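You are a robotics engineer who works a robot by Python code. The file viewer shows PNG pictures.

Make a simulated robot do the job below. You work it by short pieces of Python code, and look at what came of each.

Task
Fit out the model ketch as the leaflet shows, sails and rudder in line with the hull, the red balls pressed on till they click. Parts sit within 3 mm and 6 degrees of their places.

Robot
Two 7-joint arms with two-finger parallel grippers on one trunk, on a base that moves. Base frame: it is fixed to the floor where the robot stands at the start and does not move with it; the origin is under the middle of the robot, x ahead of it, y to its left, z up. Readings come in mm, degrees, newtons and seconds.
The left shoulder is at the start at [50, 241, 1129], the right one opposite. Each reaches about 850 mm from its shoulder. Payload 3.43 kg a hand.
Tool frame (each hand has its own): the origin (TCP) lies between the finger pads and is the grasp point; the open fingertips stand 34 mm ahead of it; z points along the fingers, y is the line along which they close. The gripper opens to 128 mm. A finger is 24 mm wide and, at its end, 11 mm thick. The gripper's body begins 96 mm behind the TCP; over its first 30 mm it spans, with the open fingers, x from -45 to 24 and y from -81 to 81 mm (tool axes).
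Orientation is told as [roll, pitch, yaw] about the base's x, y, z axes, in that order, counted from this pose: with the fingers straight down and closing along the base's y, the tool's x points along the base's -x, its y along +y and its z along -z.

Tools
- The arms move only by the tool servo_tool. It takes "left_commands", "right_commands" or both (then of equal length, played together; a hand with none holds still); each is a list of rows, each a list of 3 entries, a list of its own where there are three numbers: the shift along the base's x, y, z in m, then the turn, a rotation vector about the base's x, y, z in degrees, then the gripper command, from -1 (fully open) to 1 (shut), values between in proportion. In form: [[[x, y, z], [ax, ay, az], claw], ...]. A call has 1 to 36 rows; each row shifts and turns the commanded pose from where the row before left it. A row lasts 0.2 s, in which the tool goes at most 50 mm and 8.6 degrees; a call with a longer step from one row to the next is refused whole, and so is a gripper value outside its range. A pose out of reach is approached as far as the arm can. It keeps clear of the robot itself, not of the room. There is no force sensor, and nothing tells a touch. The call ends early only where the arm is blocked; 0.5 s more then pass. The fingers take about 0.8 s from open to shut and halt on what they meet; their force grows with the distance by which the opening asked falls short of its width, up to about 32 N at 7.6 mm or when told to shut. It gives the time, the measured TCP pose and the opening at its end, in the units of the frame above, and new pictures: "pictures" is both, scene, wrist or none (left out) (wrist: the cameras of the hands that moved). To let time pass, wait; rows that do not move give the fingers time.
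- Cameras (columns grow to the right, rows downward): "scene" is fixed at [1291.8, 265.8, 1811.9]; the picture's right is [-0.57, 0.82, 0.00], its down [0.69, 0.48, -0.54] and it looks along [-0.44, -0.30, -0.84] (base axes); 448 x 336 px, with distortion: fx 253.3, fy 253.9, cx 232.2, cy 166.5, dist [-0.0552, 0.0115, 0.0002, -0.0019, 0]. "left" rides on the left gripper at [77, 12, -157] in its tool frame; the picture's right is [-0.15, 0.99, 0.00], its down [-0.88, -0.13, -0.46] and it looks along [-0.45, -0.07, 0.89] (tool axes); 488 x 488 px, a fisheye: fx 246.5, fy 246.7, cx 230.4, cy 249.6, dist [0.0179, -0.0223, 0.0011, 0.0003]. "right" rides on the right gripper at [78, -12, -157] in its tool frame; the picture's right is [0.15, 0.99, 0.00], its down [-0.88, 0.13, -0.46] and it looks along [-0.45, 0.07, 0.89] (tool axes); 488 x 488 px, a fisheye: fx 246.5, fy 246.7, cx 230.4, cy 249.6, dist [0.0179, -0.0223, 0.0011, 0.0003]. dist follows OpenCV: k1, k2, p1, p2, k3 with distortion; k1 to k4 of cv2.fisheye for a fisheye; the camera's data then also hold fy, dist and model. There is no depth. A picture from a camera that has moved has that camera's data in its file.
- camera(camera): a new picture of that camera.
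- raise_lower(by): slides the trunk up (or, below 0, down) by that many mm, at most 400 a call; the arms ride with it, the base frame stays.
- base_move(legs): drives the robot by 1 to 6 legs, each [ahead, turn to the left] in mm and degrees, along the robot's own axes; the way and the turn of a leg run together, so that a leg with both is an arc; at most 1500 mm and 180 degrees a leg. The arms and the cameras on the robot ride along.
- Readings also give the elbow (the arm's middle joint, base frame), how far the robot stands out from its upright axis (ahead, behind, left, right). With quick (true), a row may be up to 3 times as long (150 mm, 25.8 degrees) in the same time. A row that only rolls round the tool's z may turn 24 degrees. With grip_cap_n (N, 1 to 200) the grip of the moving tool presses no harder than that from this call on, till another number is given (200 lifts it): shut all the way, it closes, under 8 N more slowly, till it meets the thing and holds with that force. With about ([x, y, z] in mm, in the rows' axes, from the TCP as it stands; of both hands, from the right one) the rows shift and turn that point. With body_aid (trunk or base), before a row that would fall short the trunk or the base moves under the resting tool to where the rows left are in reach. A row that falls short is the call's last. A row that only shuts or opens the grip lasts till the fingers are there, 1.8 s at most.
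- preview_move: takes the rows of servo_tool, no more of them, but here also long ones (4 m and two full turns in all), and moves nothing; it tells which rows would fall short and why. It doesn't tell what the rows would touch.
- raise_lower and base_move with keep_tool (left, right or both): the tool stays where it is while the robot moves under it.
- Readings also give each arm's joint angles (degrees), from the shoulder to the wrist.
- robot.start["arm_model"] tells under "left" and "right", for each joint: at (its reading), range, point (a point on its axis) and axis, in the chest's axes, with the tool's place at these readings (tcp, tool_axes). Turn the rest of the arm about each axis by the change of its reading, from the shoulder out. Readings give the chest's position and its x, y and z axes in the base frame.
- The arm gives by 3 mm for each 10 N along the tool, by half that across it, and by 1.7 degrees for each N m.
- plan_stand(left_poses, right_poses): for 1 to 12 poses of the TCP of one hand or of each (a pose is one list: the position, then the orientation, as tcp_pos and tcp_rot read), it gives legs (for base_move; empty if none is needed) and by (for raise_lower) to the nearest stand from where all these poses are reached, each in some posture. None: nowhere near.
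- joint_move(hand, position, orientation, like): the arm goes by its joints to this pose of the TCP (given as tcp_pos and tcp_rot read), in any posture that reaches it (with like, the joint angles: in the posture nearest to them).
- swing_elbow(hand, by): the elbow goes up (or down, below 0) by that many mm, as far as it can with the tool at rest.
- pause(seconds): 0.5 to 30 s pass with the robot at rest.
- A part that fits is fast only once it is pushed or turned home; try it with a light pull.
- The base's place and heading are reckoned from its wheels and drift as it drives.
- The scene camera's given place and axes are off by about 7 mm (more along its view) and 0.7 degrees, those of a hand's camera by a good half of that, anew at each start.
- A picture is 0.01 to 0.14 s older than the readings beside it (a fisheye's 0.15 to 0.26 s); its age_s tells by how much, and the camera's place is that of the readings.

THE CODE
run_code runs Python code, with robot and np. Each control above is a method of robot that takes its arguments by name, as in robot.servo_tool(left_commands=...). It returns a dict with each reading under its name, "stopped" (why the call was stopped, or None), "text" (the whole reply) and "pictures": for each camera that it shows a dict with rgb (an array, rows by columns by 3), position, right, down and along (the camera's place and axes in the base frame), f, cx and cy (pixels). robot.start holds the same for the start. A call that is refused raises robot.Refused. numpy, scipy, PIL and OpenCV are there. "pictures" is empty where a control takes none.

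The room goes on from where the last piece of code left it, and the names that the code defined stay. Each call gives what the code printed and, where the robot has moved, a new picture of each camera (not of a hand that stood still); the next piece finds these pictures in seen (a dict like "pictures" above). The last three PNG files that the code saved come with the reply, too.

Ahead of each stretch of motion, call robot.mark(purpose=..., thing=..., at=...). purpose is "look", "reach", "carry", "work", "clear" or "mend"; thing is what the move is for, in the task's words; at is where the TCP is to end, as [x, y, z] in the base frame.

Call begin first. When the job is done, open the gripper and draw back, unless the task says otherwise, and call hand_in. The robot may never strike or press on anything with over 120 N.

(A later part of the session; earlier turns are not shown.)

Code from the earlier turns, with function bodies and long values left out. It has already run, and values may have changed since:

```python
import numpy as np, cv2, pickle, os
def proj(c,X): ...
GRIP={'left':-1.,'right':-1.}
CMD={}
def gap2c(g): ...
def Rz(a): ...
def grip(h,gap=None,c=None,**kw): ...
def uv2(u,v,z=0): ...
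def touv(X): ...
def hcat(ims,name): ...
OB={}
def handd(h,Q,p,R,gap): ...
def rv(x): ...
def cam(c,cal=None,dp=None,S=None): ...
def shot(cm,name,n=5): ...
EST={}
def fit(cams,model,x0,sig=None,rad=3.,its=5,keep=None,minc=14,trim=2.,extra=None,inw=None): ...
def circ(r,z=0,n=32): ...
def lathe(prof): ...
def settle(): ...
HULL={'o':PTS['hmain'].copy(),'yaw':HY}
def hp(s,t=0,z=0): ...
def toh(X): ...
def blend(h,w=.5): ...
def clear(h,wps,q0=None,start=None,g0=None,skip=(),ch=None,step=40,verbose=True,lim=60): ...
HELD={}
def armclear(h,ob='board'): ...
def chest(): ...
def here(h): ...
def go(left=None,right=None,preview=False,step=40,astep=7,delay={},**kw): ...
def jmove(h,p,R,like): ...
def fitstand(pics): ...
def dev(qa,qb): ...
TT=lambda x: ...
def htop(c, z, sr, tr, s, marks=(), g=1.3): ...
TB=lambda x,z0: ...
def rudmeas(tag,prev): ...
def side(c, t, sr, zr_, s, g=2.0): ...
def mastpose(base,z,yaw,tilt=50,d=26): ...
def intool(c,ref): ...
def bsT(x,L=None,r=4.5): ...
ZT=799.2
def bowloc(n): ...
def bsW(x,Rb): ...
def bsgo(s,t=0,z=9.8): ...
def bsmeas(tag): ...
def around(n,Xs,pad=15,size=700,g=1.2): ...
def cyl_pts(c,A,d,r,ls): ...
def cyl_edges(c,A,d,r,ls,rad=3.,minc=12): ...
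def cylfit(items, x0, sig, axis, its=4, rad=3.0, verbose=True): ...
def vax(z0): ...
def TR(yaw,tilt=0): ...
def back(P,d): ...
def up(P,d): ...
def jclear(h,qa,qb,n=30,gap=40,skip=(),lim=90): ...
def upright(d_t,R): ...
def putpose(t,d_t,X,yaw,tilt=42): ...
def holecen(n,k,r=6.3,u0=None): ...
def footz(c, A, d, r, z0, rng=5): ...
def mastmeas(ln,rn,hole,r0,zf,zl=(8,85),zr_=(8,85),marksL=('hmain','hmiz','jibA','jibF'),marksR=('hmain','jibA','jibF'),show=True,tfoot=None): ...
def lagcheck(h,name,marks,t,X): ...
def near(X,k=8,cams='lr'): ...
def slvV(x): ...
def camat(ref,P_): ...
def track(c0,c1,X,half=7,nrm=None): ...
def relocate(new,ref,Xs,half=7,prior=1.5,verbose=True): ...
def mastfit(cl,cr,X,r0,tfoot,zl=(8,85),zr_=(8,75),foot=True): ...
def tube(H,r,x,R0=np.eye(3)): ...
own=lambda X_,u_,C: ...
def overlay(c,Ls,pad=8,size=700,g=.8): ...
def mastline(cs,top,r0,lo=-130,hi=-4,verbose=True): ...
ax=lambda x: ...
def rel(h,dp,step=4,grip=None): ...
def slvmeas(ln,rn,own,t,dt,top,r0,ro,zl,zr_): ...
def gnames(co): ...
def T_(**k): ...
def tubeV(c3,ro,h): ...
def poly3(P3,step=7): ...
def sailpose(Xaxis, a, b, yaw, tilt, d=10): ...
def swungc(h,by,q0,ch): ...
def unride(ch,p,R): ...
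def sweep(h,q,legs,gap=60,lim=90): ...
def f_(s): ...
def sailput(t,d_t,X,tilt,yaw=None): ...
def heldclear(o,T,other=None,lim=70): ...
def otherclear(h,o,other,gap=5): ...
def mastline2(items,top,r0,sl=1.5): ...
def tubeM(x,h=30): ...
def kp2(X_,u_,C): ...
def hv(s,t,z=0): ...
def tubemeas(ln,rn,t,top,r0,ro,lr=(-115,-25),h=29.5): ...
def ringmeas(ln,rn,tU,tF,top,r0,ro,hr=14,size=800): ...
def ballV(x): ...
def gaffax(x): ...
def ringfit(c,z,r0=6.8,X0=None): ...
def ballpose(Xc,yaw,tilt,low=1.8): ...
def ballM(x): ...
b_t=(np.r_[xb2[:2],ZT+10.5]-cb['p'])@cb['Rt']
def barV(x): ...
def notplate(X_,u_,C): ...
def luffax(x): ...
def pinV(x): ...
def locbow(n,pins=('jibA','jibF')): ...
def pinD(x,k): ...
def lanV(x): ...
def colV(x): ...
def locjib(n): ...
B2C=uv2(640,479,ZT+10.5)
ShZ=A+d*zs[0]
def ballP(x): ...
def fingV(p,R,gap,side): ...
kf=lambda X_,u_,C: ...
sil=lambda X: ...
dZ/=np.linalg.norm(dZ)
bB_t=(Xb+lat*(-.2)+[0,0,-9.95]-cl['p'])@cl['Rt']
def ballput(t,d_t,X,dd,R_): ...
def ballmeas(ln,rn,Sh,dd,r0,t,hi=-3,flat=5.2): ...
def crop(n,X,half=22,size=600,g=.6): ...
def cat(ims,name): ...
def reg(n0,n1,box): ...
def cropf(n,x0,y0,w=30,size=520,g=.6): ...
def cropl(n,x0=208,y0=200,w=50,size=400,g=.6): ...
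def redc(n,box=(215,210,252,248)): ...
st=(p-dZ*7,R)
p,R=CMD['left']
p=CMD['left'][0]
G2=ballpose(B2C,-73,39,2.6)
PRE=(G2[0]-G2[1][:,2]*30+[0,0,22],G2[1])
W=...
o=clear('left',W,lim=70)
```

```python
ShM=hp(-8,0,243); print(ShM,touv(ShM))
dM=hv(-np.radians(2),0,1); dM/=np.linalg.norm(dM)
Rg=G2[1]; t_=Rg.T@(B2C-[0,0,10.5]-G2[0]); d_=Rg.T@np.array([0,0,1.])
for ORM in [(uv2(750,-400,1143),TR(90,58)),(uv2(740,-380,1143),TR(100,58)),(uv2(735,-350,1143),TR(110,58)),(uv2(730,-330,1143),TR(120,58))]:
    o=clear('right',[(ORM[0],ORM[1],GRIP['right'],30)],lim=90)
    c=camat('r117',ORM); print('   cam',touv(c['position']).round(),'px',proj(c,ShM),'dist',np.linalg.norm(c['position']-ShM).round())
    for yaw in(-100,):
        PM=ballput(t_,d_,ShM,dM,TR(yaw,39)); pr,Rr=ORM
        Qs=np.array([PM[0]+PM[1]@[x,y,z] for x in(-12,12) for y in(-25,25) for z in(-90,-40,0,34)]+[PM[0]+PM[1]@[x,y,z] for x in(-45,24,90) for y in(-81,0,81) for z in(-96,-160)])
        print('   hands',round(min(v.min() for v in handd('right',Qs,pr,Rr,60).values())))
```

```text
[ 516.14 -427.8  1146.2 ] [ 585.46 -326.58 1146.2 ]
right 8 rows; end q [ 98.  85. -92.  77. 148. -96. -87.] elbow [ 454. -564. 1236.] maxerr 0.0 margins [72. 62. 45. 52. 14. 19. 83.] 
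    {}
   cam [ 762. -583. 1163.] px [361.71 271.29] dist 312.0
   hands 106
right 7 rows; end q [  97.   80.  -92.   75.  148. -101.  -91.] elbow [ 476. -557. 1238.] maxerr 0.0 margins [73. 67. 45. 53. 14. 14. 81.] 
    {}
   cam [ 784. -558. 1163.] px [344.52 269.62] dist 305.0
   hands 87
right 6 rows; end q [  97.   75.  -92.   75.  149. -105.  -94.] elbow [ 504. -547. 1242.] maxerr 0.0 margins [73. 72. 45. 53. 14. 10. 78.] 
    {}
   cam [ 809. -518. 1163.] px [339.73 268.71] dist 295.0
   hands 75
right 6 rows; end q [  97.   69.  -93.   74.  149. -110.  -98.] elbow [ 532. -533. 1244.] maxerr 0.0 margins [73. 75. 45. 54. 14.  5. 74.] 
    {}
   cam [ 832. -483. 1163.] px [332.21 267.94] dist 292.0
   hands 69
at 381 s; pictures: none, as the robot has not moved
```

```python
ORM=(uv2(740,-380,1137),TR(100,58))
robot.mark(purpose='reach',thing='second red ball',at=G2[0].round().tolist())
go(left=W,right=[(ORM[0],ORM[1],GRIP['right'],30)])
settle(); shot('left','l118',3); shot('right','r118',3); shot('scene','s118',2)
armclear('left')
c=cam('l118'); print(proj(c,B2C))
cat([crop('l118',B2C,40,700),crop('r118',ShM,40,700)],'a.png')
```

```text
left 24 rows at [712.  385.  881.5] err [-1.  -1.   0.4] [-0.   0.1  0.1] gap 40.1 q [  74.   85. -106.   69.  142.  -71. -114.] el [ 365.  531. 1213.]
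right 24 rows at [ 657.2 -510.1 1135.2] err [-1.2 -1.6 -1.8] [ 0.2 -0.3 -0.2] gap 60.3 q [ 102.   81.  -98.   76.  149. -100.  -92.] el [ 465. -556. 1241.]
left board {'fing': 62, 'body': 88, 'cam': 188, 'wrist': 129, 'fore': 179, 'upper': 293}
[228.95 194.63]
at 387 s; pictures: scene, right, left, a.png
```

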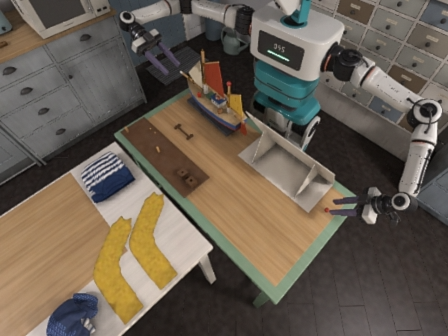

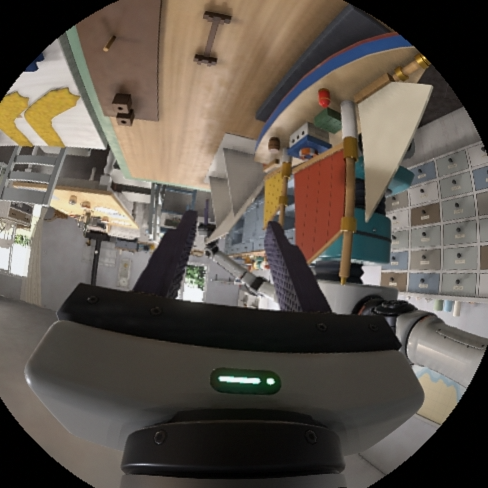

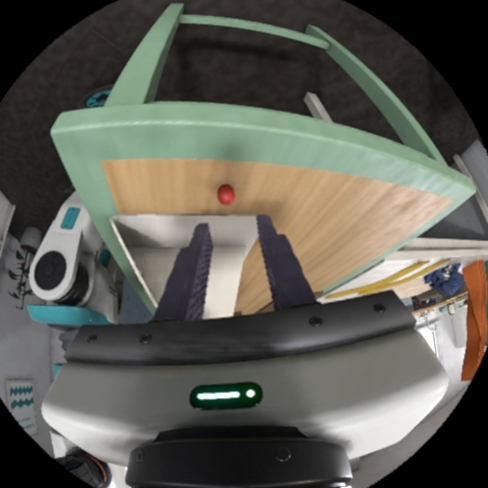

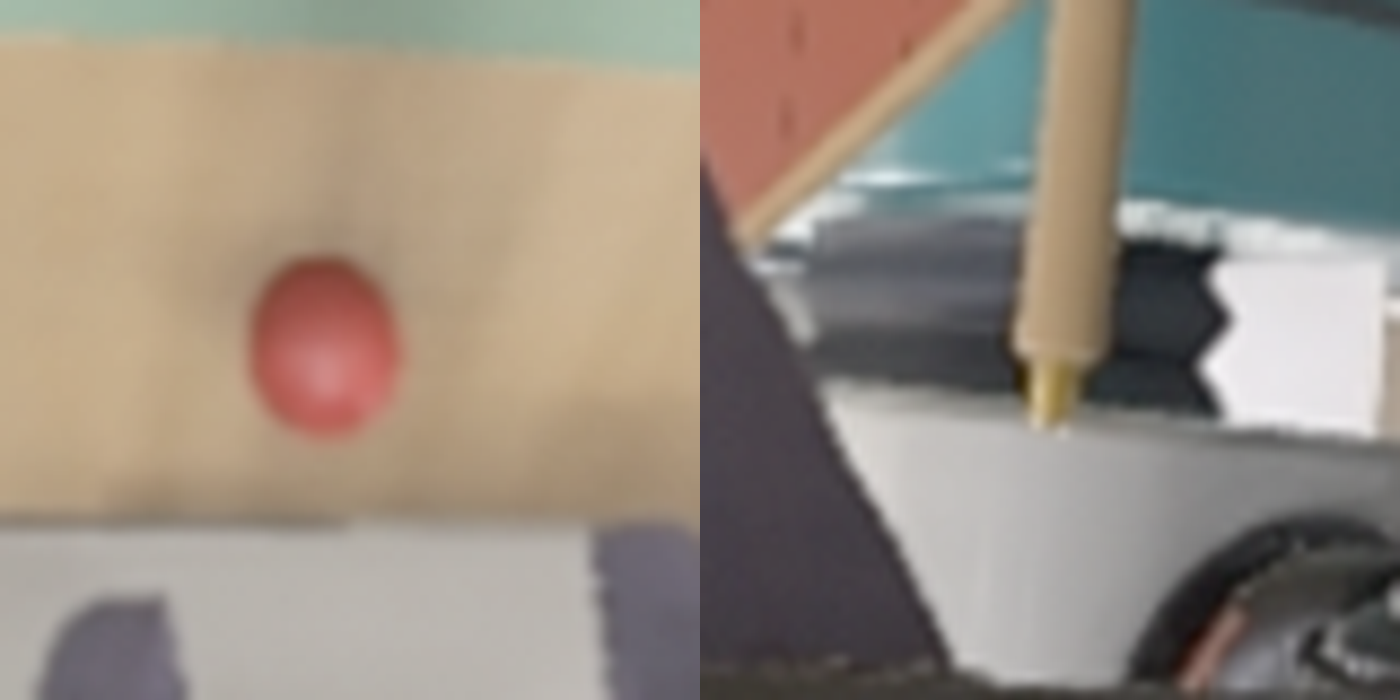

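```python
c=cam('l118')
x,i=fit([c],ballM,[B2C[0],B2C[1],1,1],[6,6,.03,.05],rad=4); print(x,i['mad'],i['n'])
x,i=fit([c],ballM,list(x),[6,6,.03,.05],rad=2); print(x,i['mad'],i['n'],touv([x[0],x[1],ZT]))
xB2=x
hcat([overlay(c,[ballM(x)],size=700,pad=12,g=.7)],'a.png')
print('ball1 in hand',b_t,bB_t, redc('l110'))
print(np.linalg.norm(c['position']-B2C))
```

```text
[713.16 355.41   0.99   1.02] 0.14 76
[713.17 355.48   0.98   1.02] 0.15 77 [636.45 479.49 799.2 ]
ball1 in hand [ 4.96  0.05 27.39] [ 7.83  0.01 36.92] (np.float64(232.79), np.float64(228.57), 413, np.int64(217), np.int64(241))
245.23186734055543
at 387 s; pictures: a.png
```

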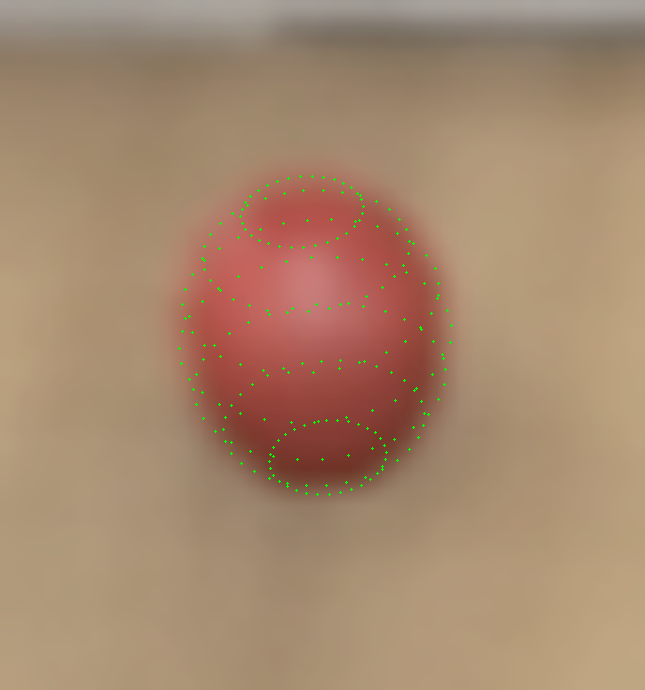

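```python
B2=np.array([xB2[0],xB2[1],ZT+10.5]); R=TR(-73,39)
def bpose(Xc,R,a=5.3,b=7.4): return Xc-R@[12-a,0,34-b],R
G2=bpose(B2,R); print('low corner',(G2[0]+R@[12,0,34])[2]-ZT)
blend('left',.6)
go(left=[(G2[0]+[0,0,9],R,gap2c(36),14)])
settle(); shot('left','l119',3); shot('scene','s119',4)
c=cam('l119')
x,i=fit([c],ballM,list(xB2),[6,6,.03,.05],rad=3); x,i=fit([c],ballM,list(x),[6,6,.03,.05],rad=2); print(x,i['mad'],i['n'],touv([x[0],x[1],ZT])); xB2b=x
print('in tool',c['Rt'].T@(np.array([x[0],x[1],ZT+10.5])-c['p']), 'corner z',(c['p']+c['Rt']@[12,0,34])[2]-ZT)
cat([crop('l119',B2,40,700),crop('s119',B2,20,700)],'a.png')
```

```text
low corner 1.4137218126543303
left 5 rows at [712.5 366.2 844.4] err [ 0.6 -0.8  0.8] [-0.1  0.1  0. ] gap 36.9 q [  68.   82. -107.   70.  146.  -65. -117.] el [ 380.  532. 1205.]
[713.65 354.67   1.     1.02] 0.11 92 [637.07 478.78 799.2 ]
in tool [13.44 -1.03 34.48] corner z 11.781678919084925
at 389 s; pictures: scene, left, a.png
```

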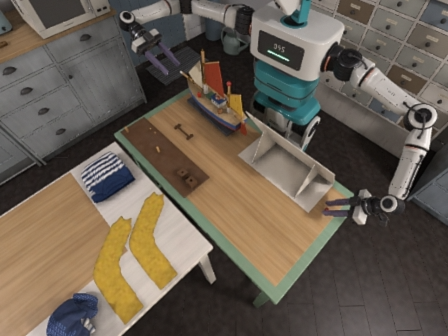

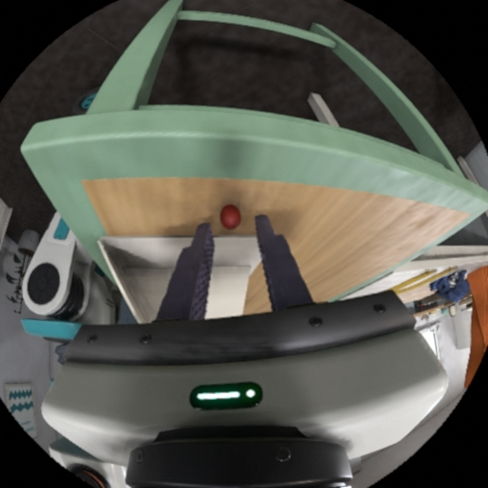

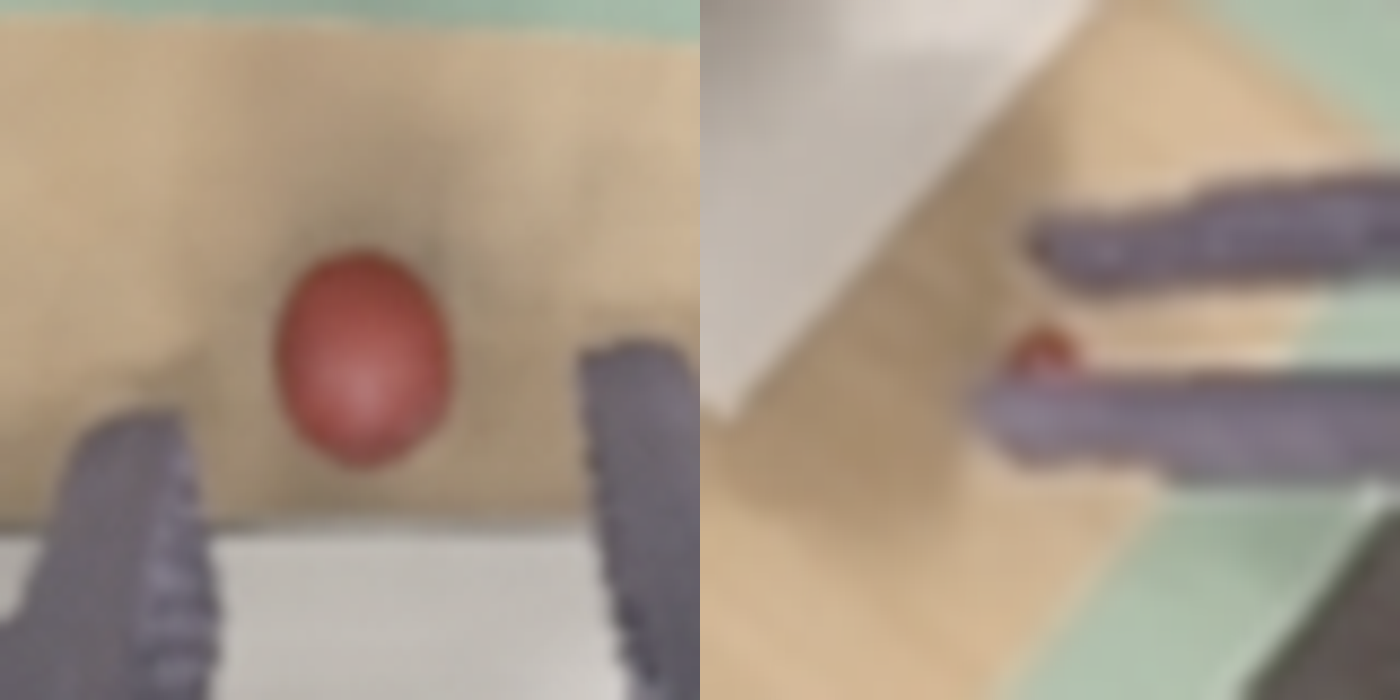

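```python
d=R@[6.7,-1.0,7.7]; print(d)
EST['left']=CMD['left']
go(left=[(CMD['left'][0]+d,R,gap2c(32),5)])
settle(); shot('left','l120',3)
c=cam('l120')
x,i=fit([c],ballM,list(xB2b),[6,6,.03,.05],rad=3); x,i=fit([c],ballM,list(x),[6,6,.03,.05],rad=2); print(x,i['mad'],i['n'],touv([x[0],x[1],ZT])); xB2c=x
print('in tool',c['Rt'].T@(np.array([x[0],x[1],ZT+10.5])-c['p']), 'corner z',(c['p']+c['Rt']@[12,0,34])[2]-ZT)
cat([crop('l120',B2,40,700)],'a.png')
```

```text
[ -1.03   0.25 -10.2 ]
left 4 rows at [711.  368.4 833.7] err [0.2 1.3 0.3] [-0.1 -0.   0.1] gap 31.8 q [  67.   81. -107.   68.  148.  -64. -119.] el [ 382.  530. 1202.]
[712.12 355.7    0.99   1.  ] 0.13 92 [635.38 479.52 799.2 ]
in tool [ 5.51 -0.65 27.  ] corner z 0.9764443358691324
at 391 s; pictures: scene, left, a.png
```

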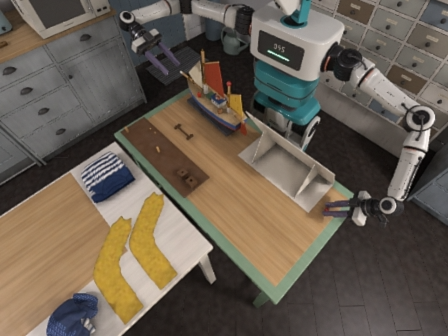

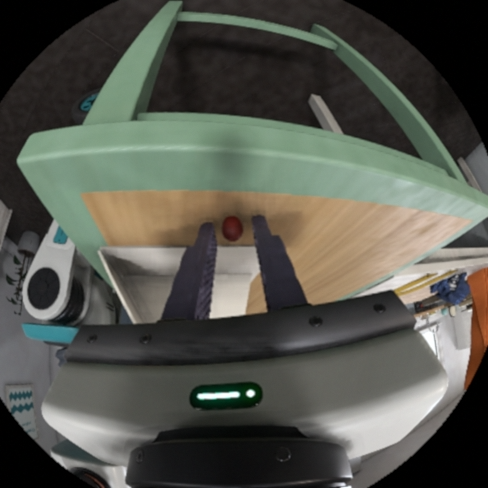

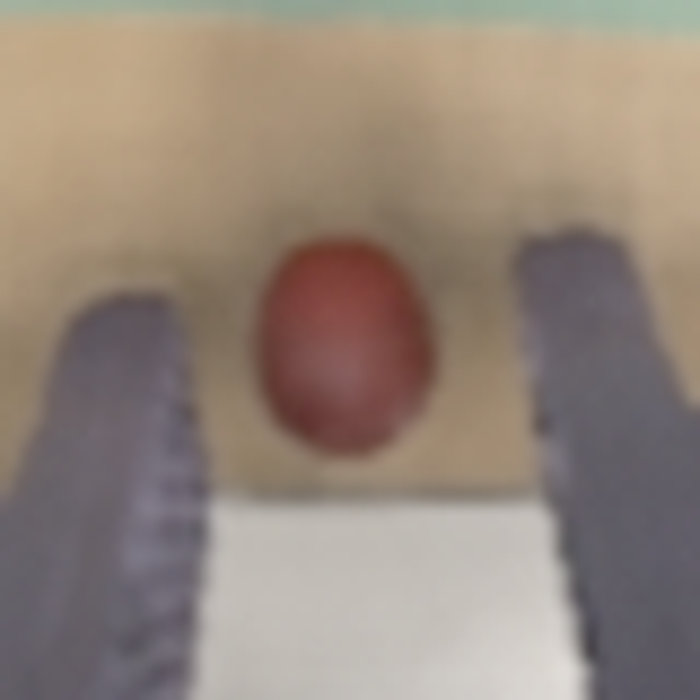

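```python
grip('left',c=1); HELD['left']=18
settle(); shot('left','l121',3)
c=cam('l121')
x,i=fit([c],ballM,list(xB2c),[6,6,.03,.05],rad=2); print(x,i['mad'],i['n'],touv([x[0],x[1],ZT])); xB2d=x
b2_t=c['Rt'].T@(np.array([x[0],x[1],ZT+10.2])-c['p']); b2_d=c['Rt'].T@np.array([0,0,1.])
print('in tool',b2_t,b2_d,'corner z',(c['p']+c['Rt']@[12,0,34])[2]-ZT, redc('l121'))
cat([cropl('l120',size=600),cropl('l121',size=600)],'a.png')
```

```text
left gap 16.6 [720.5, 364.9, 833.2] None
[714.24 354.95   0.98   0.99] 0.17 92 [637.59 479.17 799.2 ]
in tool [ 5.58  0.11 26.57] [-0.63  0.   -0.78] corner z 0.3826823357574085 (np.float64(232.88), np.float64(227.93), 407, np.int64(216), np.int64(240))
at 393 s; pictures: scene, left, a.png
```

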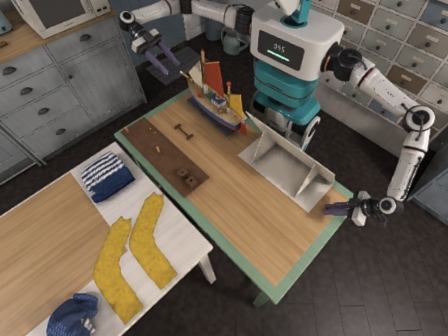

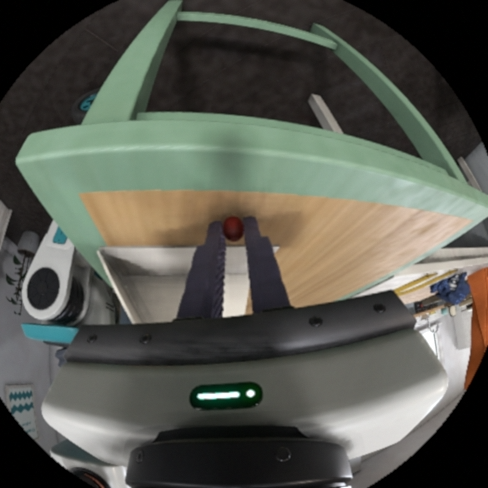

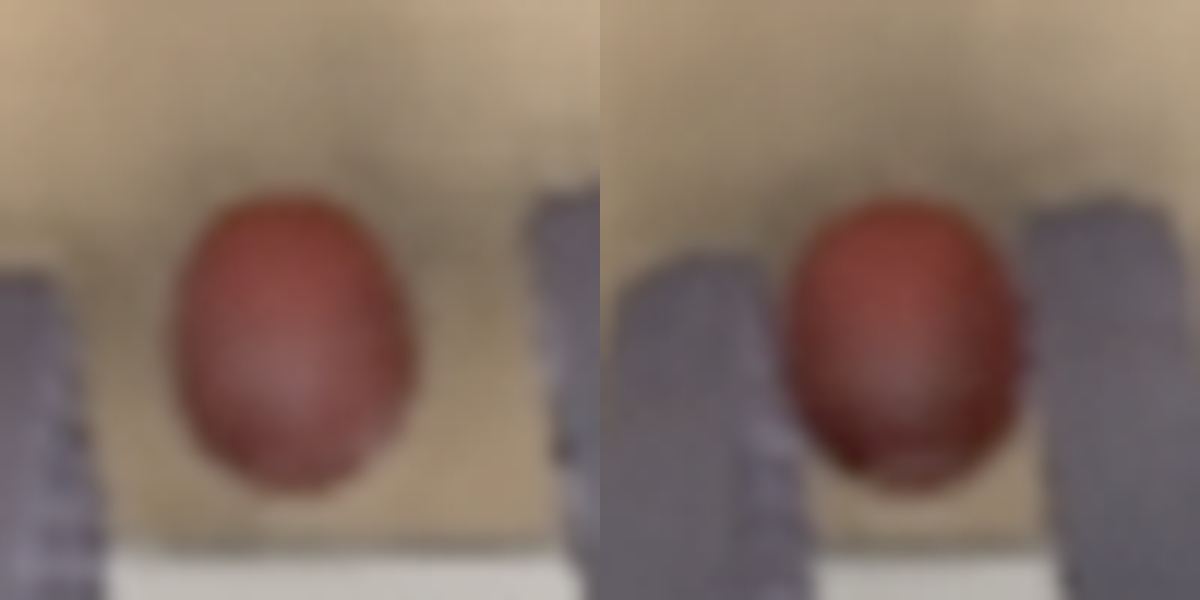

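```python
b2B=b2_t-b2_d*10.2; print(b2B)
cr=cam('r118')
xm=cylfit([(cr,np.linspace(-45,-3,25)),(cam('l117'),np.linspace(-70,-45,8))][:1],[ShM[0],ShM[1],*np.degrees(dM[:2]),6],[3,3,.4,.4,.1],vax(ShM[2]),rad=3,its=5); A_,d_,r_=vax(ShM[2])(xm); print(toh(A_),Rz(-HULL['yaw'])@np.degrees(d_),r_)
p,R=CMD['left']
OB['ball1']=ShZ+[0,0,10]+np.array([[x,y,z] for x in(-7,0,7) for y in(-7,0,7) for z in(-7,0,10)])
for yaw in(-95,-100,-108,-115):
    PM=ballput(b2B,b2_d,ShM+dM*26,dM,TR(yaw,39)); print(yaw,touv(PM[0]).round())
    W=[(p+[0,0,40],R,1,25),(uv2(690,530,1010),TR(-76,37),1,45),(uv2(750,450,1165),TR(-88,35),1,45),(uv2(735,60,1225),TR(-100,37),1,45),(PM[0]+uv2(20,70,35)-uv2(0,0,0),PM[1],1,40),(PM[0],PM[1],1,20)]
    o=clear('left',W,lim=70); otherclear('left',o,'right',18)
    PE=ballput(b2B,b2_d,ShM-dM*8,dM,TR(yaw,39)); o2=clear('left',[(PE[0],PE[1],1,10)],start=PM,q0=o[-1][0],lim=70)
```

```text
[12.01  0.1  34.48]
   r118 44 of 50 side+ -0.11 side- -0.00 mad 0.18
[ -6.75  -0.43 243.  ] [-1.73 -0.23 57.27] 6.032911756350459
-95 [ 587. -312. 1206.]
left 32 rows; end q [126. -14. -92.  83. 130. -43.  -6.] elbow [ 587.  142. 1402.] maxerr 0.0 margins [44.  9. 42. 46. 18.  6. 55.] 
    {'board': (54, 'fing', 7), 'main': (20, 'fing', 31), 'red': (58, 'fing', 26)}
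to right 98
left 5 rows; end q [124. -15. -95.  86. 127. -39.  -5.] elbow [ 594.  139. 1392.] maxerr 0.0 margins [ 45.   8.  52.  58.  34.  72. 166.] 
    {'main': (8, 'fing', 4), 'red': (39, 'fing', 4), 'jib': (65, 'fing', 4)}
-100 [ 588. -312. 1206.]
left 32 rows; end q [123. -15. -90.  80. 132. -47. -14.] elbow [ 596.  141. 1389.] maxerr 0.0 margins [47.  8. 42. 47. 18.  6. 55.] 
    {'board': (54, 'fing', 7), 'main': (20, 'fing', 31), 'red': (58, 'fing', 26)}
to right 97
left 5 rows; end q [120. -15. -93.  83. 129. -42. -14.] elbow [ 602.  138. 1378.] maxerr 0.0 margins [ 48.   8.  54.  61.  33.  69. 158.] 
    {'main': (7, 'fing', 2), 'red': (39, 'fing', 4), 'jib': (65, 'fing', 4)}
-108 [ 589. -313. 1206.]
left 32 rows; end q [118. -16. -88.  75. 134. -53. -26.] elbow [ 605.  134. 1369.] maxerr 0.0 margins [51.  7. 42. 49. 18.  5. 55.] 
    {'board': (54, 'fing', 7), 'main': (20, 'fing', 31), 'red': (57, 'fing', 26)}
to right 97
left 5 rows; end q [116. -16. -91.  78. 132. -49. -26.] elbow [ 611.  133. 1357.] maxerr 0.0 margins [ 52.   7.  56.  66.  30.  63. 146.] 
    {'main': (7, 'fing', 4), 'red': (38, 'fing', 4), 'jib': (64, 'fing', 4)}
-115 [ 591. -313. 1206.]
left 32 rows; end q [115. -18. -86.  69. 135. -59. -36.] elbow [ 610.  123. 1353.] maxerr 0.0 margins [55.  5. 42. 51. 18.  5. 55.] 
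    {'board': (54, 'fing', 7), 'main': (19, 'fing', 31), 'red': (56, 'fing', 26)}
to right 98
left 5 rows; end q [112. -18. -89.  72. 134. -55. -36.] elbow [ 615.  124. 1340.] maxerr 0.0 margins [ 55.   5.  58.  68.  29.  56. 136.] 
    {'main': (6, 'fing', 4), 'red': (38, 'fing', 4), 'jib': (64, 'fing', 4)}
at 393 s; pictures: none, as the robot has not moved
```

```python
ShM=A_.copy(); dM=d_/np.linalg.norm(d_)
PM=ballput(b2B,b2_d,ShM+dM*25,dM,TR(-95,39))
W=[(p+[0,0,40],R,1,25),(uv2(690,530,1010),TR(-76,37),1,45),(uv2(750,450,1165),TR(-88,35),1,45),(uv2(735,60,1225),TR(-97,37),1,45),(PM[0]+uv2(20,70,35)-uv2(0,0,0),PM[1],1,40),(PM[0],PM[1],1,20)]
EST['left']=CMD['left']
if go(left=W,preview=True):
    robot.mark(purpose='carry',thing='second red ball to the main mast',at=ballput(b2B,b2_d,ShM,dM,TR(-95,39))[0].round().tolist())
    go(left=W)
    settle(); shot('left','l122',3); shot('right','r122',3); print(redc('l122'))
    cat([crop('l122',ShM+[0,0,15],40,700),crop('r122',ShM+[0,0,15],40,700)],'a.png')
```

```text
32 rows: every row is in reach
left 32 rows at [ 520.3 -414.4 1205.3] err [1.5 0.7 0.2] [-0.2 -0.   0. ] gap 16.6 q [119. -15. -86.  83. 118. -49.  -1.] el [ 607.  140. 1378.]
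(np.float64(232.4), np.float64(228.03), 409, np.int64(216), np.int64(240))
at 400 s; pictures: scene, left, a.png
```

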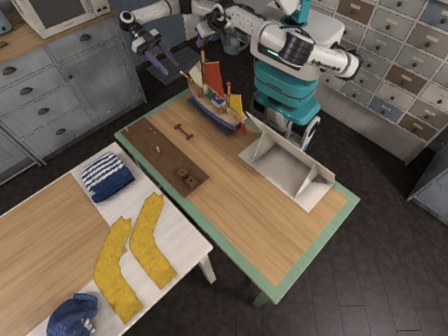

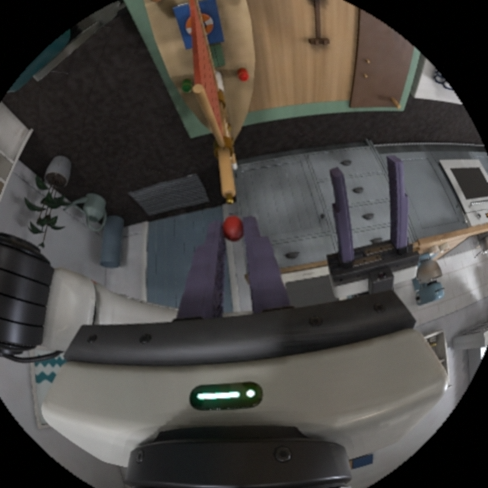

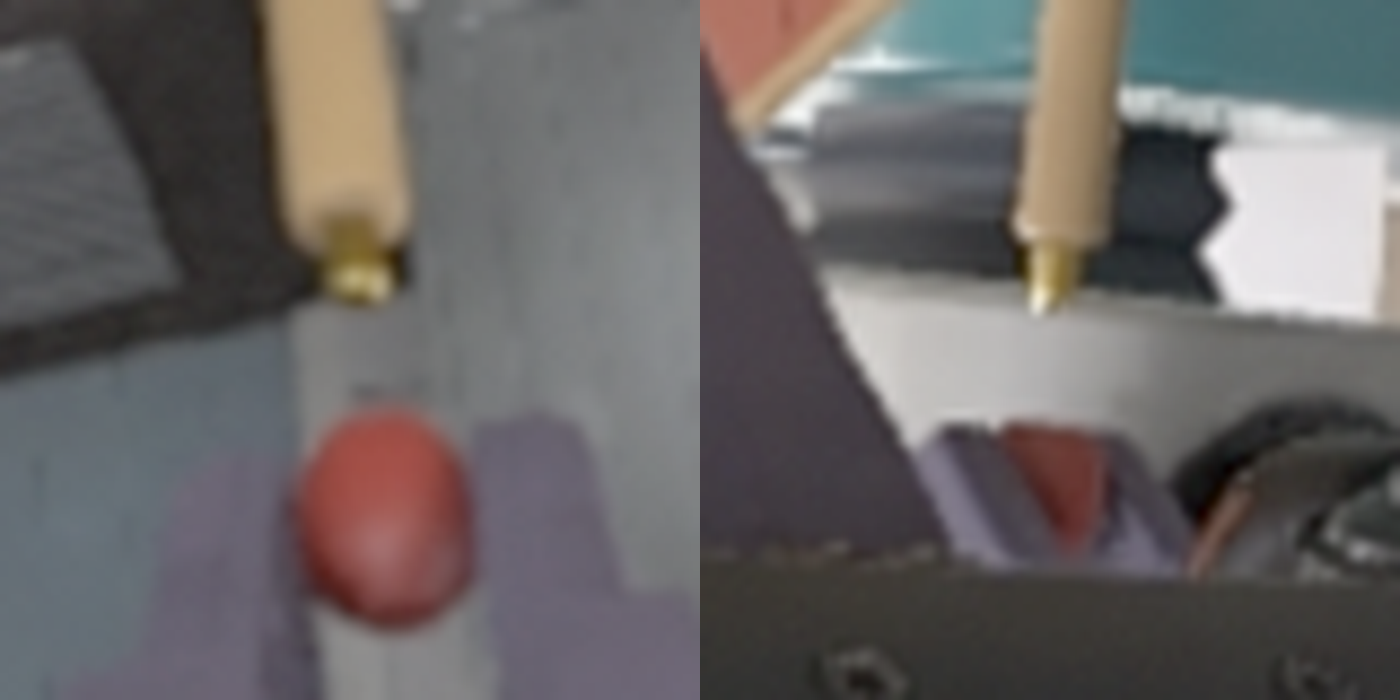

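```python
def meas2(ln,rn,hl=(-30,-4),hr=(-45,-3),show=True):
    cl,cr=cam(ln),cam(rn); out=[]
    fr=[]
    for c,hh in((cl,hl),(cr,hr)):
        x=cylfit([(c,np.linspace(*hh,22))],[ShM[0],ShM[1],*np.degrees(dM[:2]),6],[4,4,.3,.3,.15],vax(ShM[2]),rad=3,its=5); fr.append(vax(ShM[2])(x))
    # left: ball outline
    A,d,r=fr[0]; n1=np.cross(d,A-cl['position']); n1/=np.linalg.norm(n1)
    Xo=cl['p']+cl['Rt']@b2B; ax=cl['Rt']@b2_d; Rb=rv(np.degrees(np.cross([0,0,1.],ax)))
    M0=(ballM([0,0,1,1])-[0,0,ZT])@Rb.T
    xb,i=fit([cl],lambda x:M0*x[2]+Xo+x[0]*n1+x[1]*ax,[0,0,1],[3,3,.03],rad=2); Xl=Xo+xb[0]*n1+xb[1]*ax
    o1=(Xl-A)@n1
    # right: red mask of lowest rows
    A2,d2,r2=fr[1]; n2=np.cross(d2,A2-cr['position']); n2/=np.linalg.norm(n2)
    V=np.vstack([fingV(cl['p'],cl['Rt'],16.6,s) for s in(1,-1)])
    print('left',xb.round(2),i['mad'],'o1',round(o1,2),'n1',(Rz(-HULL['yaw'])@n1).round(2),'n2',(Rz(-HULL['yaw'])@n2).round(2),'mastL',toh(A).round(1),'mastR',toh(A2).round(1),'kin h',round((Xo-A2)@d2,1),'kin o2',round((Xo-A2)@n2,2))
    h_=(Xo-A2)@d2
    if show: hcat([overlay(cl,[M0*xb[2]+Xl,A+circ(6),A+np.outer(np.linspace(0,h_+20,25),d)],size=750,pad=6,g=.55),overlay(cr,[A2+d2*h_+circ(5.2),A2+circ(6),A2+np.outer(np.linspace(0,h_+12,20),d2)],size=750,pad=8,g=.55)],'a.png')
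    return o1,n1,n2,A2,d2,h_
m=meas2('l122','r122')
im=cam('r122')['rgb'].astype(int); u=np.array(proj(cam('r122'),m[3]+m[4]*m[5])).ravel(); print(u, np.array(proj(cam('r122'),m[3]+m[4]*m[5]+m[2])).ravel()-u)
for y in range(int(u[1])-2,int(u[1])+6): print(y,' '.join('%3d,%3d'%tuple(im[y,x,:2]) for x in range(int(u[0])-8,int(u[0])+10)))
print(list(range(int(u[0])-8,int(u[0])+10)))
```

```text
l122 43 of 44 side+ -0.01 side- -0.02 mad 0.08
   r122 44 of 44 side+ -0.12 side- 0.03 mad 0.33
left [ 0.05 -0.02  0.99] 0.2 o1 0.48 n1 [0.09 1.   0.01] n2 [ 0.69 -0.72  0.02] mastL [ -9.    0.7 243. ] mastR [ -8.5  -0.6 243. ] kin h 25.1 kin o2 -0.54
[340.91 296.94] [0.81 0.1 ]
294 160,157 160,157 159,156 158,155 157,155 154,151 150,148 148,146 144,143 142,140 138,136 132,130 125,124 120,118 116,115 112,111 107,106 100, 99
295 161,159 162,160 162,160 161,159 159,157 157,153 153,149 151,146 148,144 144,140 139,135 133,129 126,122 120,118 116,113 112,110 107,106  99, 98
296 163,160 163,160 158,155 154,150 161,156 150,143 135,125 129,118 127,116 122,112 121,111 124,115 123,115 120,113 117,111 112,108 106,103  97, 95
297  74, 69  75, 72  90, 87  97, 93 139,132 107, 94  73, 55  69, 49  76, 56  78, 59  85, 65  96, 77  95, 78  93, 77  92, 79  93, 83  88, 82  83, 79
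298  26, 21  30, 26  42, 38  43, 38  65, 56  57, 40  44, 21  44, 17  49, 21  53, 25  57, 28  59, 31  59, 31  58, 32  62, 40  65, 48  60, 49  55, 48
299  27, 21  27, 22  30, 26  30, 24  32, 22  39, 22  43, 19  47, 18  50, 20  56, 23  58, 24  57, 22  56, 21  54, 21  52, 22  50, 25  43, 26  36, 26
300  33, 28  29, 24  31, 26  32, 27  31, 23  35, 22  37, 17  44, 18  49, 19  54, 22  58, 23  60, 24  60, 23  58, 21  57, 21  54, 24  49, 26  38, 25
301  38, 33  30, 25  31, 26  32, 26  31, 25  33, 23  34, 18  38, 16  44, 16  50, 19  55, 21  58, 23  60, 22  59, 21  58, 21  56, 22  51, 25  40, 23
[332, 333, 334, 335, 336, 337, 338, 339, 340, 341, 342, 343, 344, 345, 346, 347, 348, 349]
at 400 s; pictures: a.png
```

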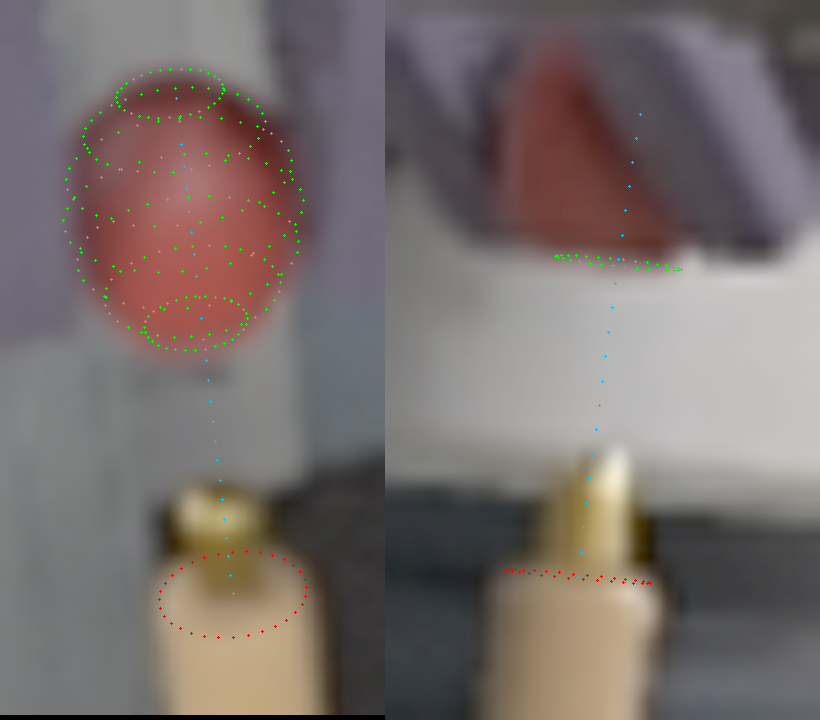

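```python
cr=cam('r122'); cl=cam('l122'); im=cr['rgb'].astype(float)
print('   ',' '.join('%5d'%x for x in range(334,353)))
for y in range(295,314): print(y,' '.join('%5.2f'%(im[y,x,0]/max(im[y,x,1],1)) for x in range(334,353)))
o1,n1,n2,A2,d2,h_=m
Xo=cl['p']+cl['Rt']@b2B; ax=cl['Rt']@b2_d; Rb=rv(np.degrees(np.cross([0,0,1.],ax))); M0=(ballM([0,0,.99,1])-[0,0,ZT])@Rb.T
V=[fingV(cl['p'],cl['Rt'],17,s) for s in(1,-1)]
hcat([overlay(cr,[M0+A2+d2*h_+n2*k,V[0]+n2*(k+.54),V[1]+n2*(k+.54)][:1],size=600,pad=8,g=.5) for k in(0,1.2,2.4)],'a.png')
cat([cropf('r122',325,285,36,800,.5)],'b.png')
```

```text
334   335   336   337   338   339   340   341   342   343   344   345   346   347   348   349   350   351   352
295  1.01  1.01  1.01  1.03  1.03  1.03  1.03  1.03  1.03  1.03  1.03  1.02  1.03  1.02  1.01  1.01  1.02  1.03  1.03
296  1.02  1.03  1.03  1.05  1.08  1.09  1.09  1.09  1.09  1.08  1.07  1.06  1.05  1.04  1.03  1.02  1.02  1.03  1.03
297  1.03  1.04  1.05  1.14  1.33  1.41  1.36  1.32  1.31  1.25  1.22  1.21  1.16  1.12  1.07  1.05  1.04  1.04  1.03
298  1.11  1.13  1.16  1.43  2.10  2.59  2.33  2.12  2.04  1.90  1.90  1.81  1.55  1.35  1.22  1.15  1.08  1.05  1.03
299  1.15  1.25  1.45  1.77  2.26  2.61  2.50  2.43  2.42  2.59  2.67  2.57  2.36  2.00  1.65  1.38  1.19  1.11  1.06
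300  1.19  1.19  1.35  1.59  2.18  2.44  2.58  2.45  2.52  2.50  2.61  2.76  2.71  2.25  1.88  1.52  1.32  1.21  1.09
301  1.19  1.23  1.24  1.43  1.89  2.38  2.75  2.63  2.62  2.52  2.73  2.81  2.76  2.55  2.04  1.74  1.38  1.23  1.15
302  1.21  1.19  1.19  1.28  1.48  2.00  2.60  2.75  2.60  2.71  2.81  2.81  2.90  2.75  2.00  1.85  1.40  1.27  1.22
303  1.19  1.19  1.14  1.19  1.33  1.62  2.36  2.79  2.88  2.79  2.80  2.95  2.90  2.75  2.08  2.13  1.56  1.21  1.15
304  1.18  1.20  1.14  1.19  1.28  1.43  2.00  2.83  3.33  3.00  2.84  2.90  2.90  2.80  2.08  2.23  1.73  1.23  1.15
305  1.14  1.19  1.15  1.19  1.22  1.30  1.52  2.38  3.50  3.42  3.00  3.18  3.17  2.67  2.00  2.15  1.58  1.20  1.17
306  1.11  1.13  1.15  1.15  1.18  1.21  1.35  1.74  3.10  3.70  3.36  3.25  3.00  2.59  2.00  2.08  1.40  1.15  1.16
307  1.09  1.14  1.15  1.15  1.14  1.17  1.26  1.46  2.21  3.67  3.73  3.19  2.95  2.39  1.96  1.67  1.31  1.12  1.11
308  1.08  1.11  1.13  1.20  1.15  1.14  1.21  1.30  1.67  3.10  3.90  3.33  2.94  2.26  1.70  1.36  1.26  1.12  1.11
309  1.07  1.09  1.13  1.14  1.15  1.18  1.16  1.19  1.42  2.18  3.07  3.12  2.68  2.04  1.58  1.29  1.16  1.12  1.10
310  1.07  1.09  1.10  1.15  1.19  1.15  1.13  1.19  1.34  1.71  2.30  2.60  2.17  1.66  1.42  1.29  1.16  1.13  1.07
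311  1.07  1.08  1.08  1.12  1.17  1.14  1.14  1.17  1.23  1.50  1.88  1.96  1.76  1.45  1.27  1.17  1.09  1.08  1.11
312  1.09  1.09  1.08  1.10  1.09  1.12  1.10  1.13  1.19  1.28  1.50  1.58  1.45  1.26  1.18  1.11  1.09  1.12  1.09
313  1.08  1.08  1.09  1.07  1.08  1.07  1.07  1.09  1.11  1.17  1.26  1.29  1.25  1.19  1.10  1.09  1.10  1.09  1.08
at 400 s; pictures: a.png, b.png
```

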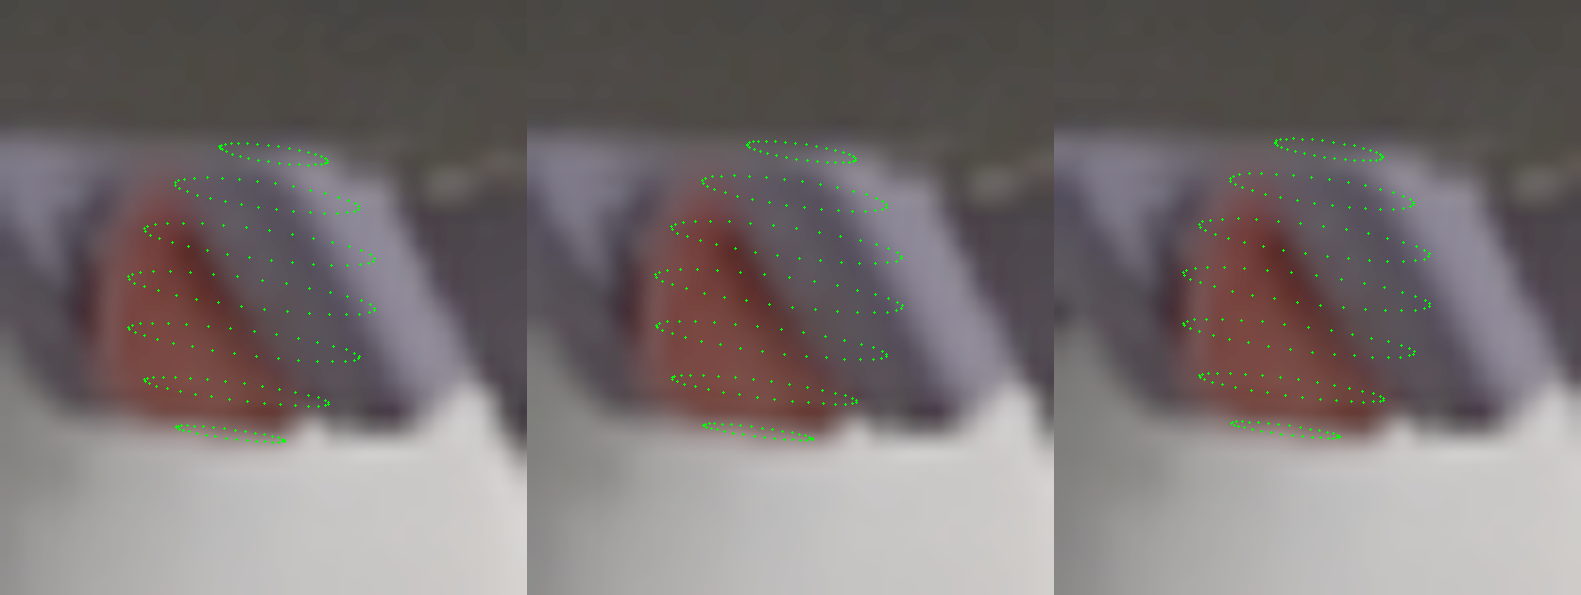

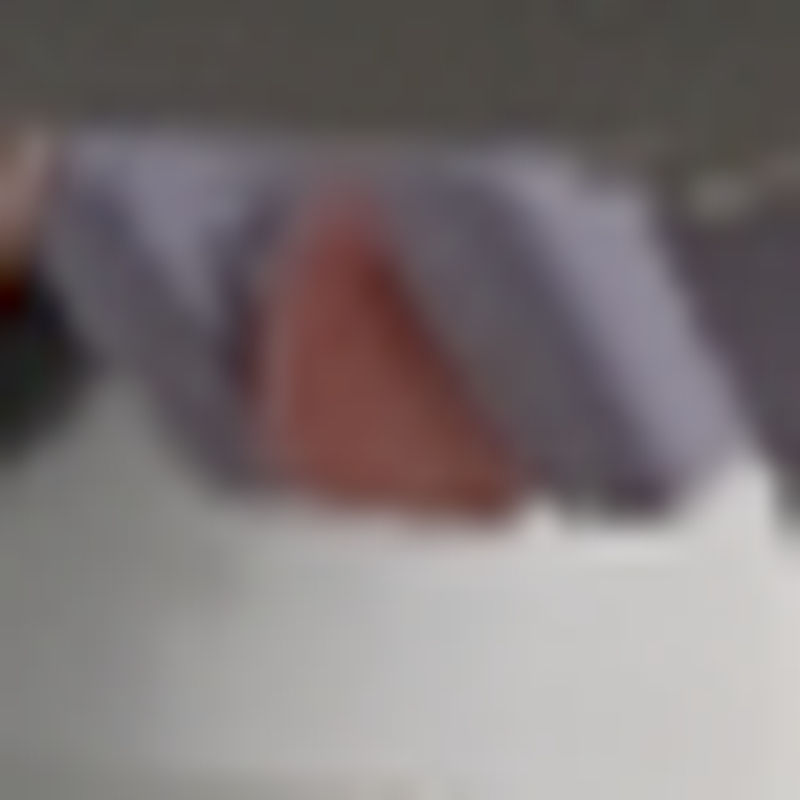

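```python
p,R=CMD['left']; EST['left']=CMD['left']
go(left=[(p+hv(-2.4,-.25,0)-dM*11.8,R,1,4)])
settle(); shot('left','l123',3); shot('right','r123',3)
m=meas2('l123','r123')
o1,n1,n2,A2,d2,h_=m; cr=cam('r123')
MB=lathe([(6,0),(7.8,3),(8.8,6),(8.9,9),(8.3,13),(6.8,16.5),(3.5,20)])@Rb.T
hcat([overlay(cr,[MB+A2+d2*h_+n2*k,A2+circ(6),A2+d2*10+circ(2.7)],size=600,pad=6,g=.5) for k in(-1.2,0,1.2)],'b.png')
```

```text
left 4 rows at [ 520.7 -413.5 1195.8] err [ 1.6 -0.4  2.5] [-0.3  0.   0. ] gap 16.6 q [118. -15. -87.  84. 117. -48.  -0.] el [ 611.  143. 1370.]
   l123 44 of 44 side+ 0.01 side- 0.01 mad 0.11
   r123 37 of 44 side+ 0.05 side- -0.02 mad 0.12
left [ 0.02 -0.06  0.99] 0.2 o1 0.81 n1 [0.09 1.   0.01] n2 [ 0.69 -0.72  0.02] mastL [ -7.1   0.8 243. ] mastR [ -6.5   1.1 243. ] kin h 14.8 kin o2 -2.12
at 402 s; pictures: scene, left, a.png, b.png
```

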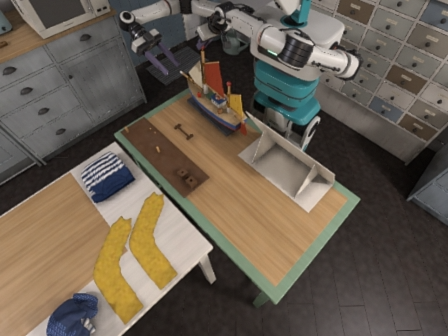

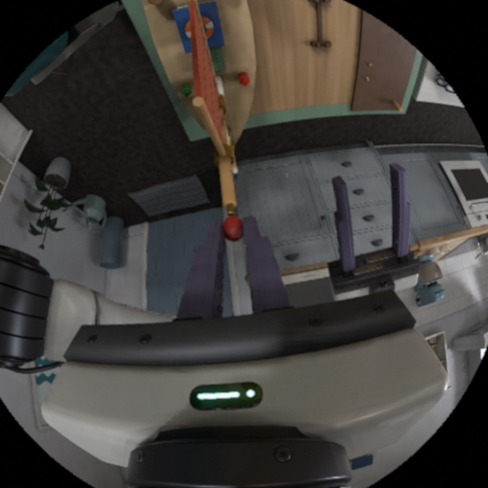

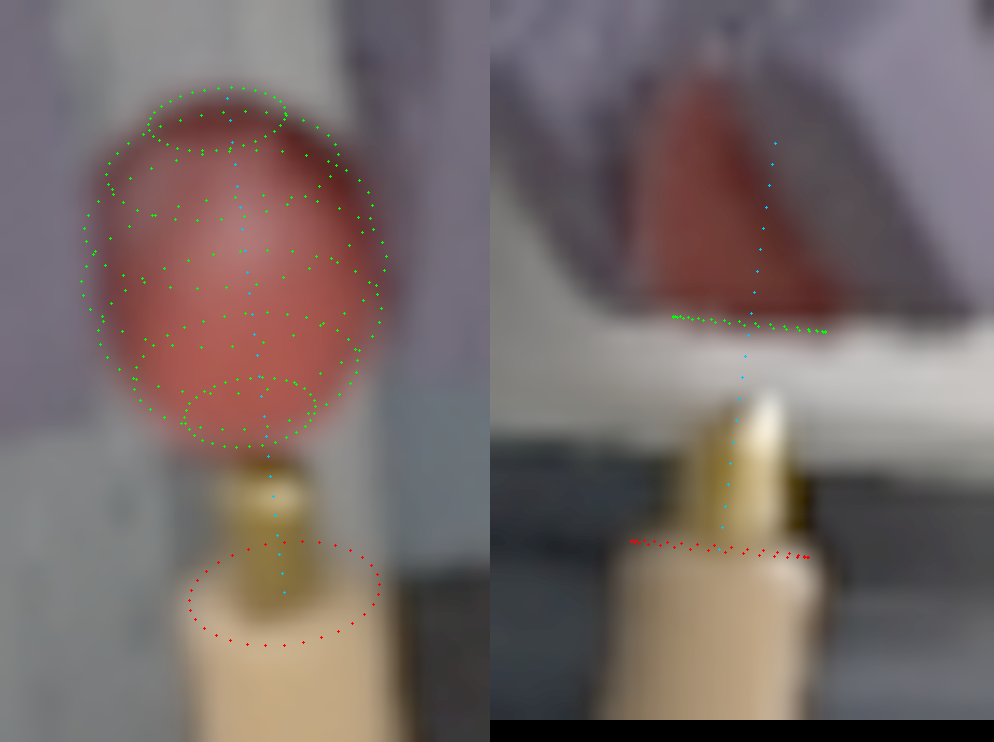

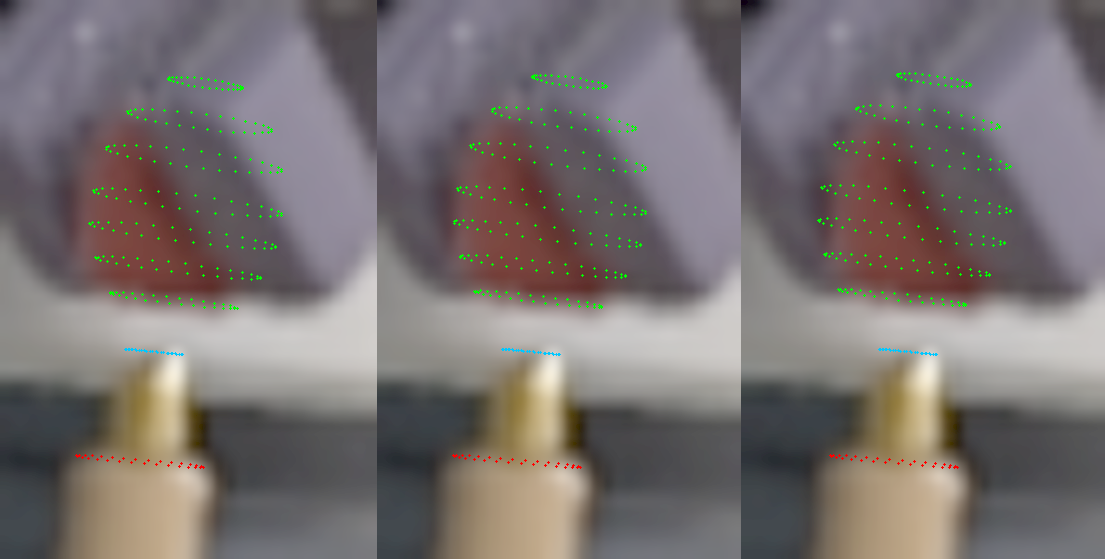

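```python
p,R=CMD['left']; EST['left']=CMD['left']
robot.mark(purpose='work',thing='second red ball pressed onto the main mast pin',at=(p-dM*15).round().tolist())
p1=p+hv(-.5,-.25,0)-dM*3
go(left=[(p1,R,1,2),(p1-dM*6.5,R,1,1.7)])
settle(); shot('left','l124',3); shot('right','r124',3)
m=meas2('l124','r124',hl=(-30,-6)); print(redc('l124'))
```

```text
left 7 rows at [ 519.  -412.3 1185.4] err [0.1 0.5 1.6] [ 0.  -0.1 -0.1] gap 16.6 q [118. -15. -88.  85. 116. -46.   0.] el [ 612.  139. 1365.]
   l124 44 of 44 side+ 0.00 side- -0.01 mad 0.09
   r124 44 of 44 side+ 0.45 side- 0.01 mad 0.44
left [0.03 0.01 0.99] 0.18 o1 -0.12 n1 [0.09 1.   0.01] n2 [ 0.69 -0.72  0.01] mastL [ -8.4  -0.5 243. ] mastR [ -8.7  -1.2 243. ] kin h 5.0 kin o2 -1.11
(np.float64(232.41), np.float64(227.74), 416, np.int64(215), np.int64(240))
at 404 s; pictures: scene, left, a.png
```

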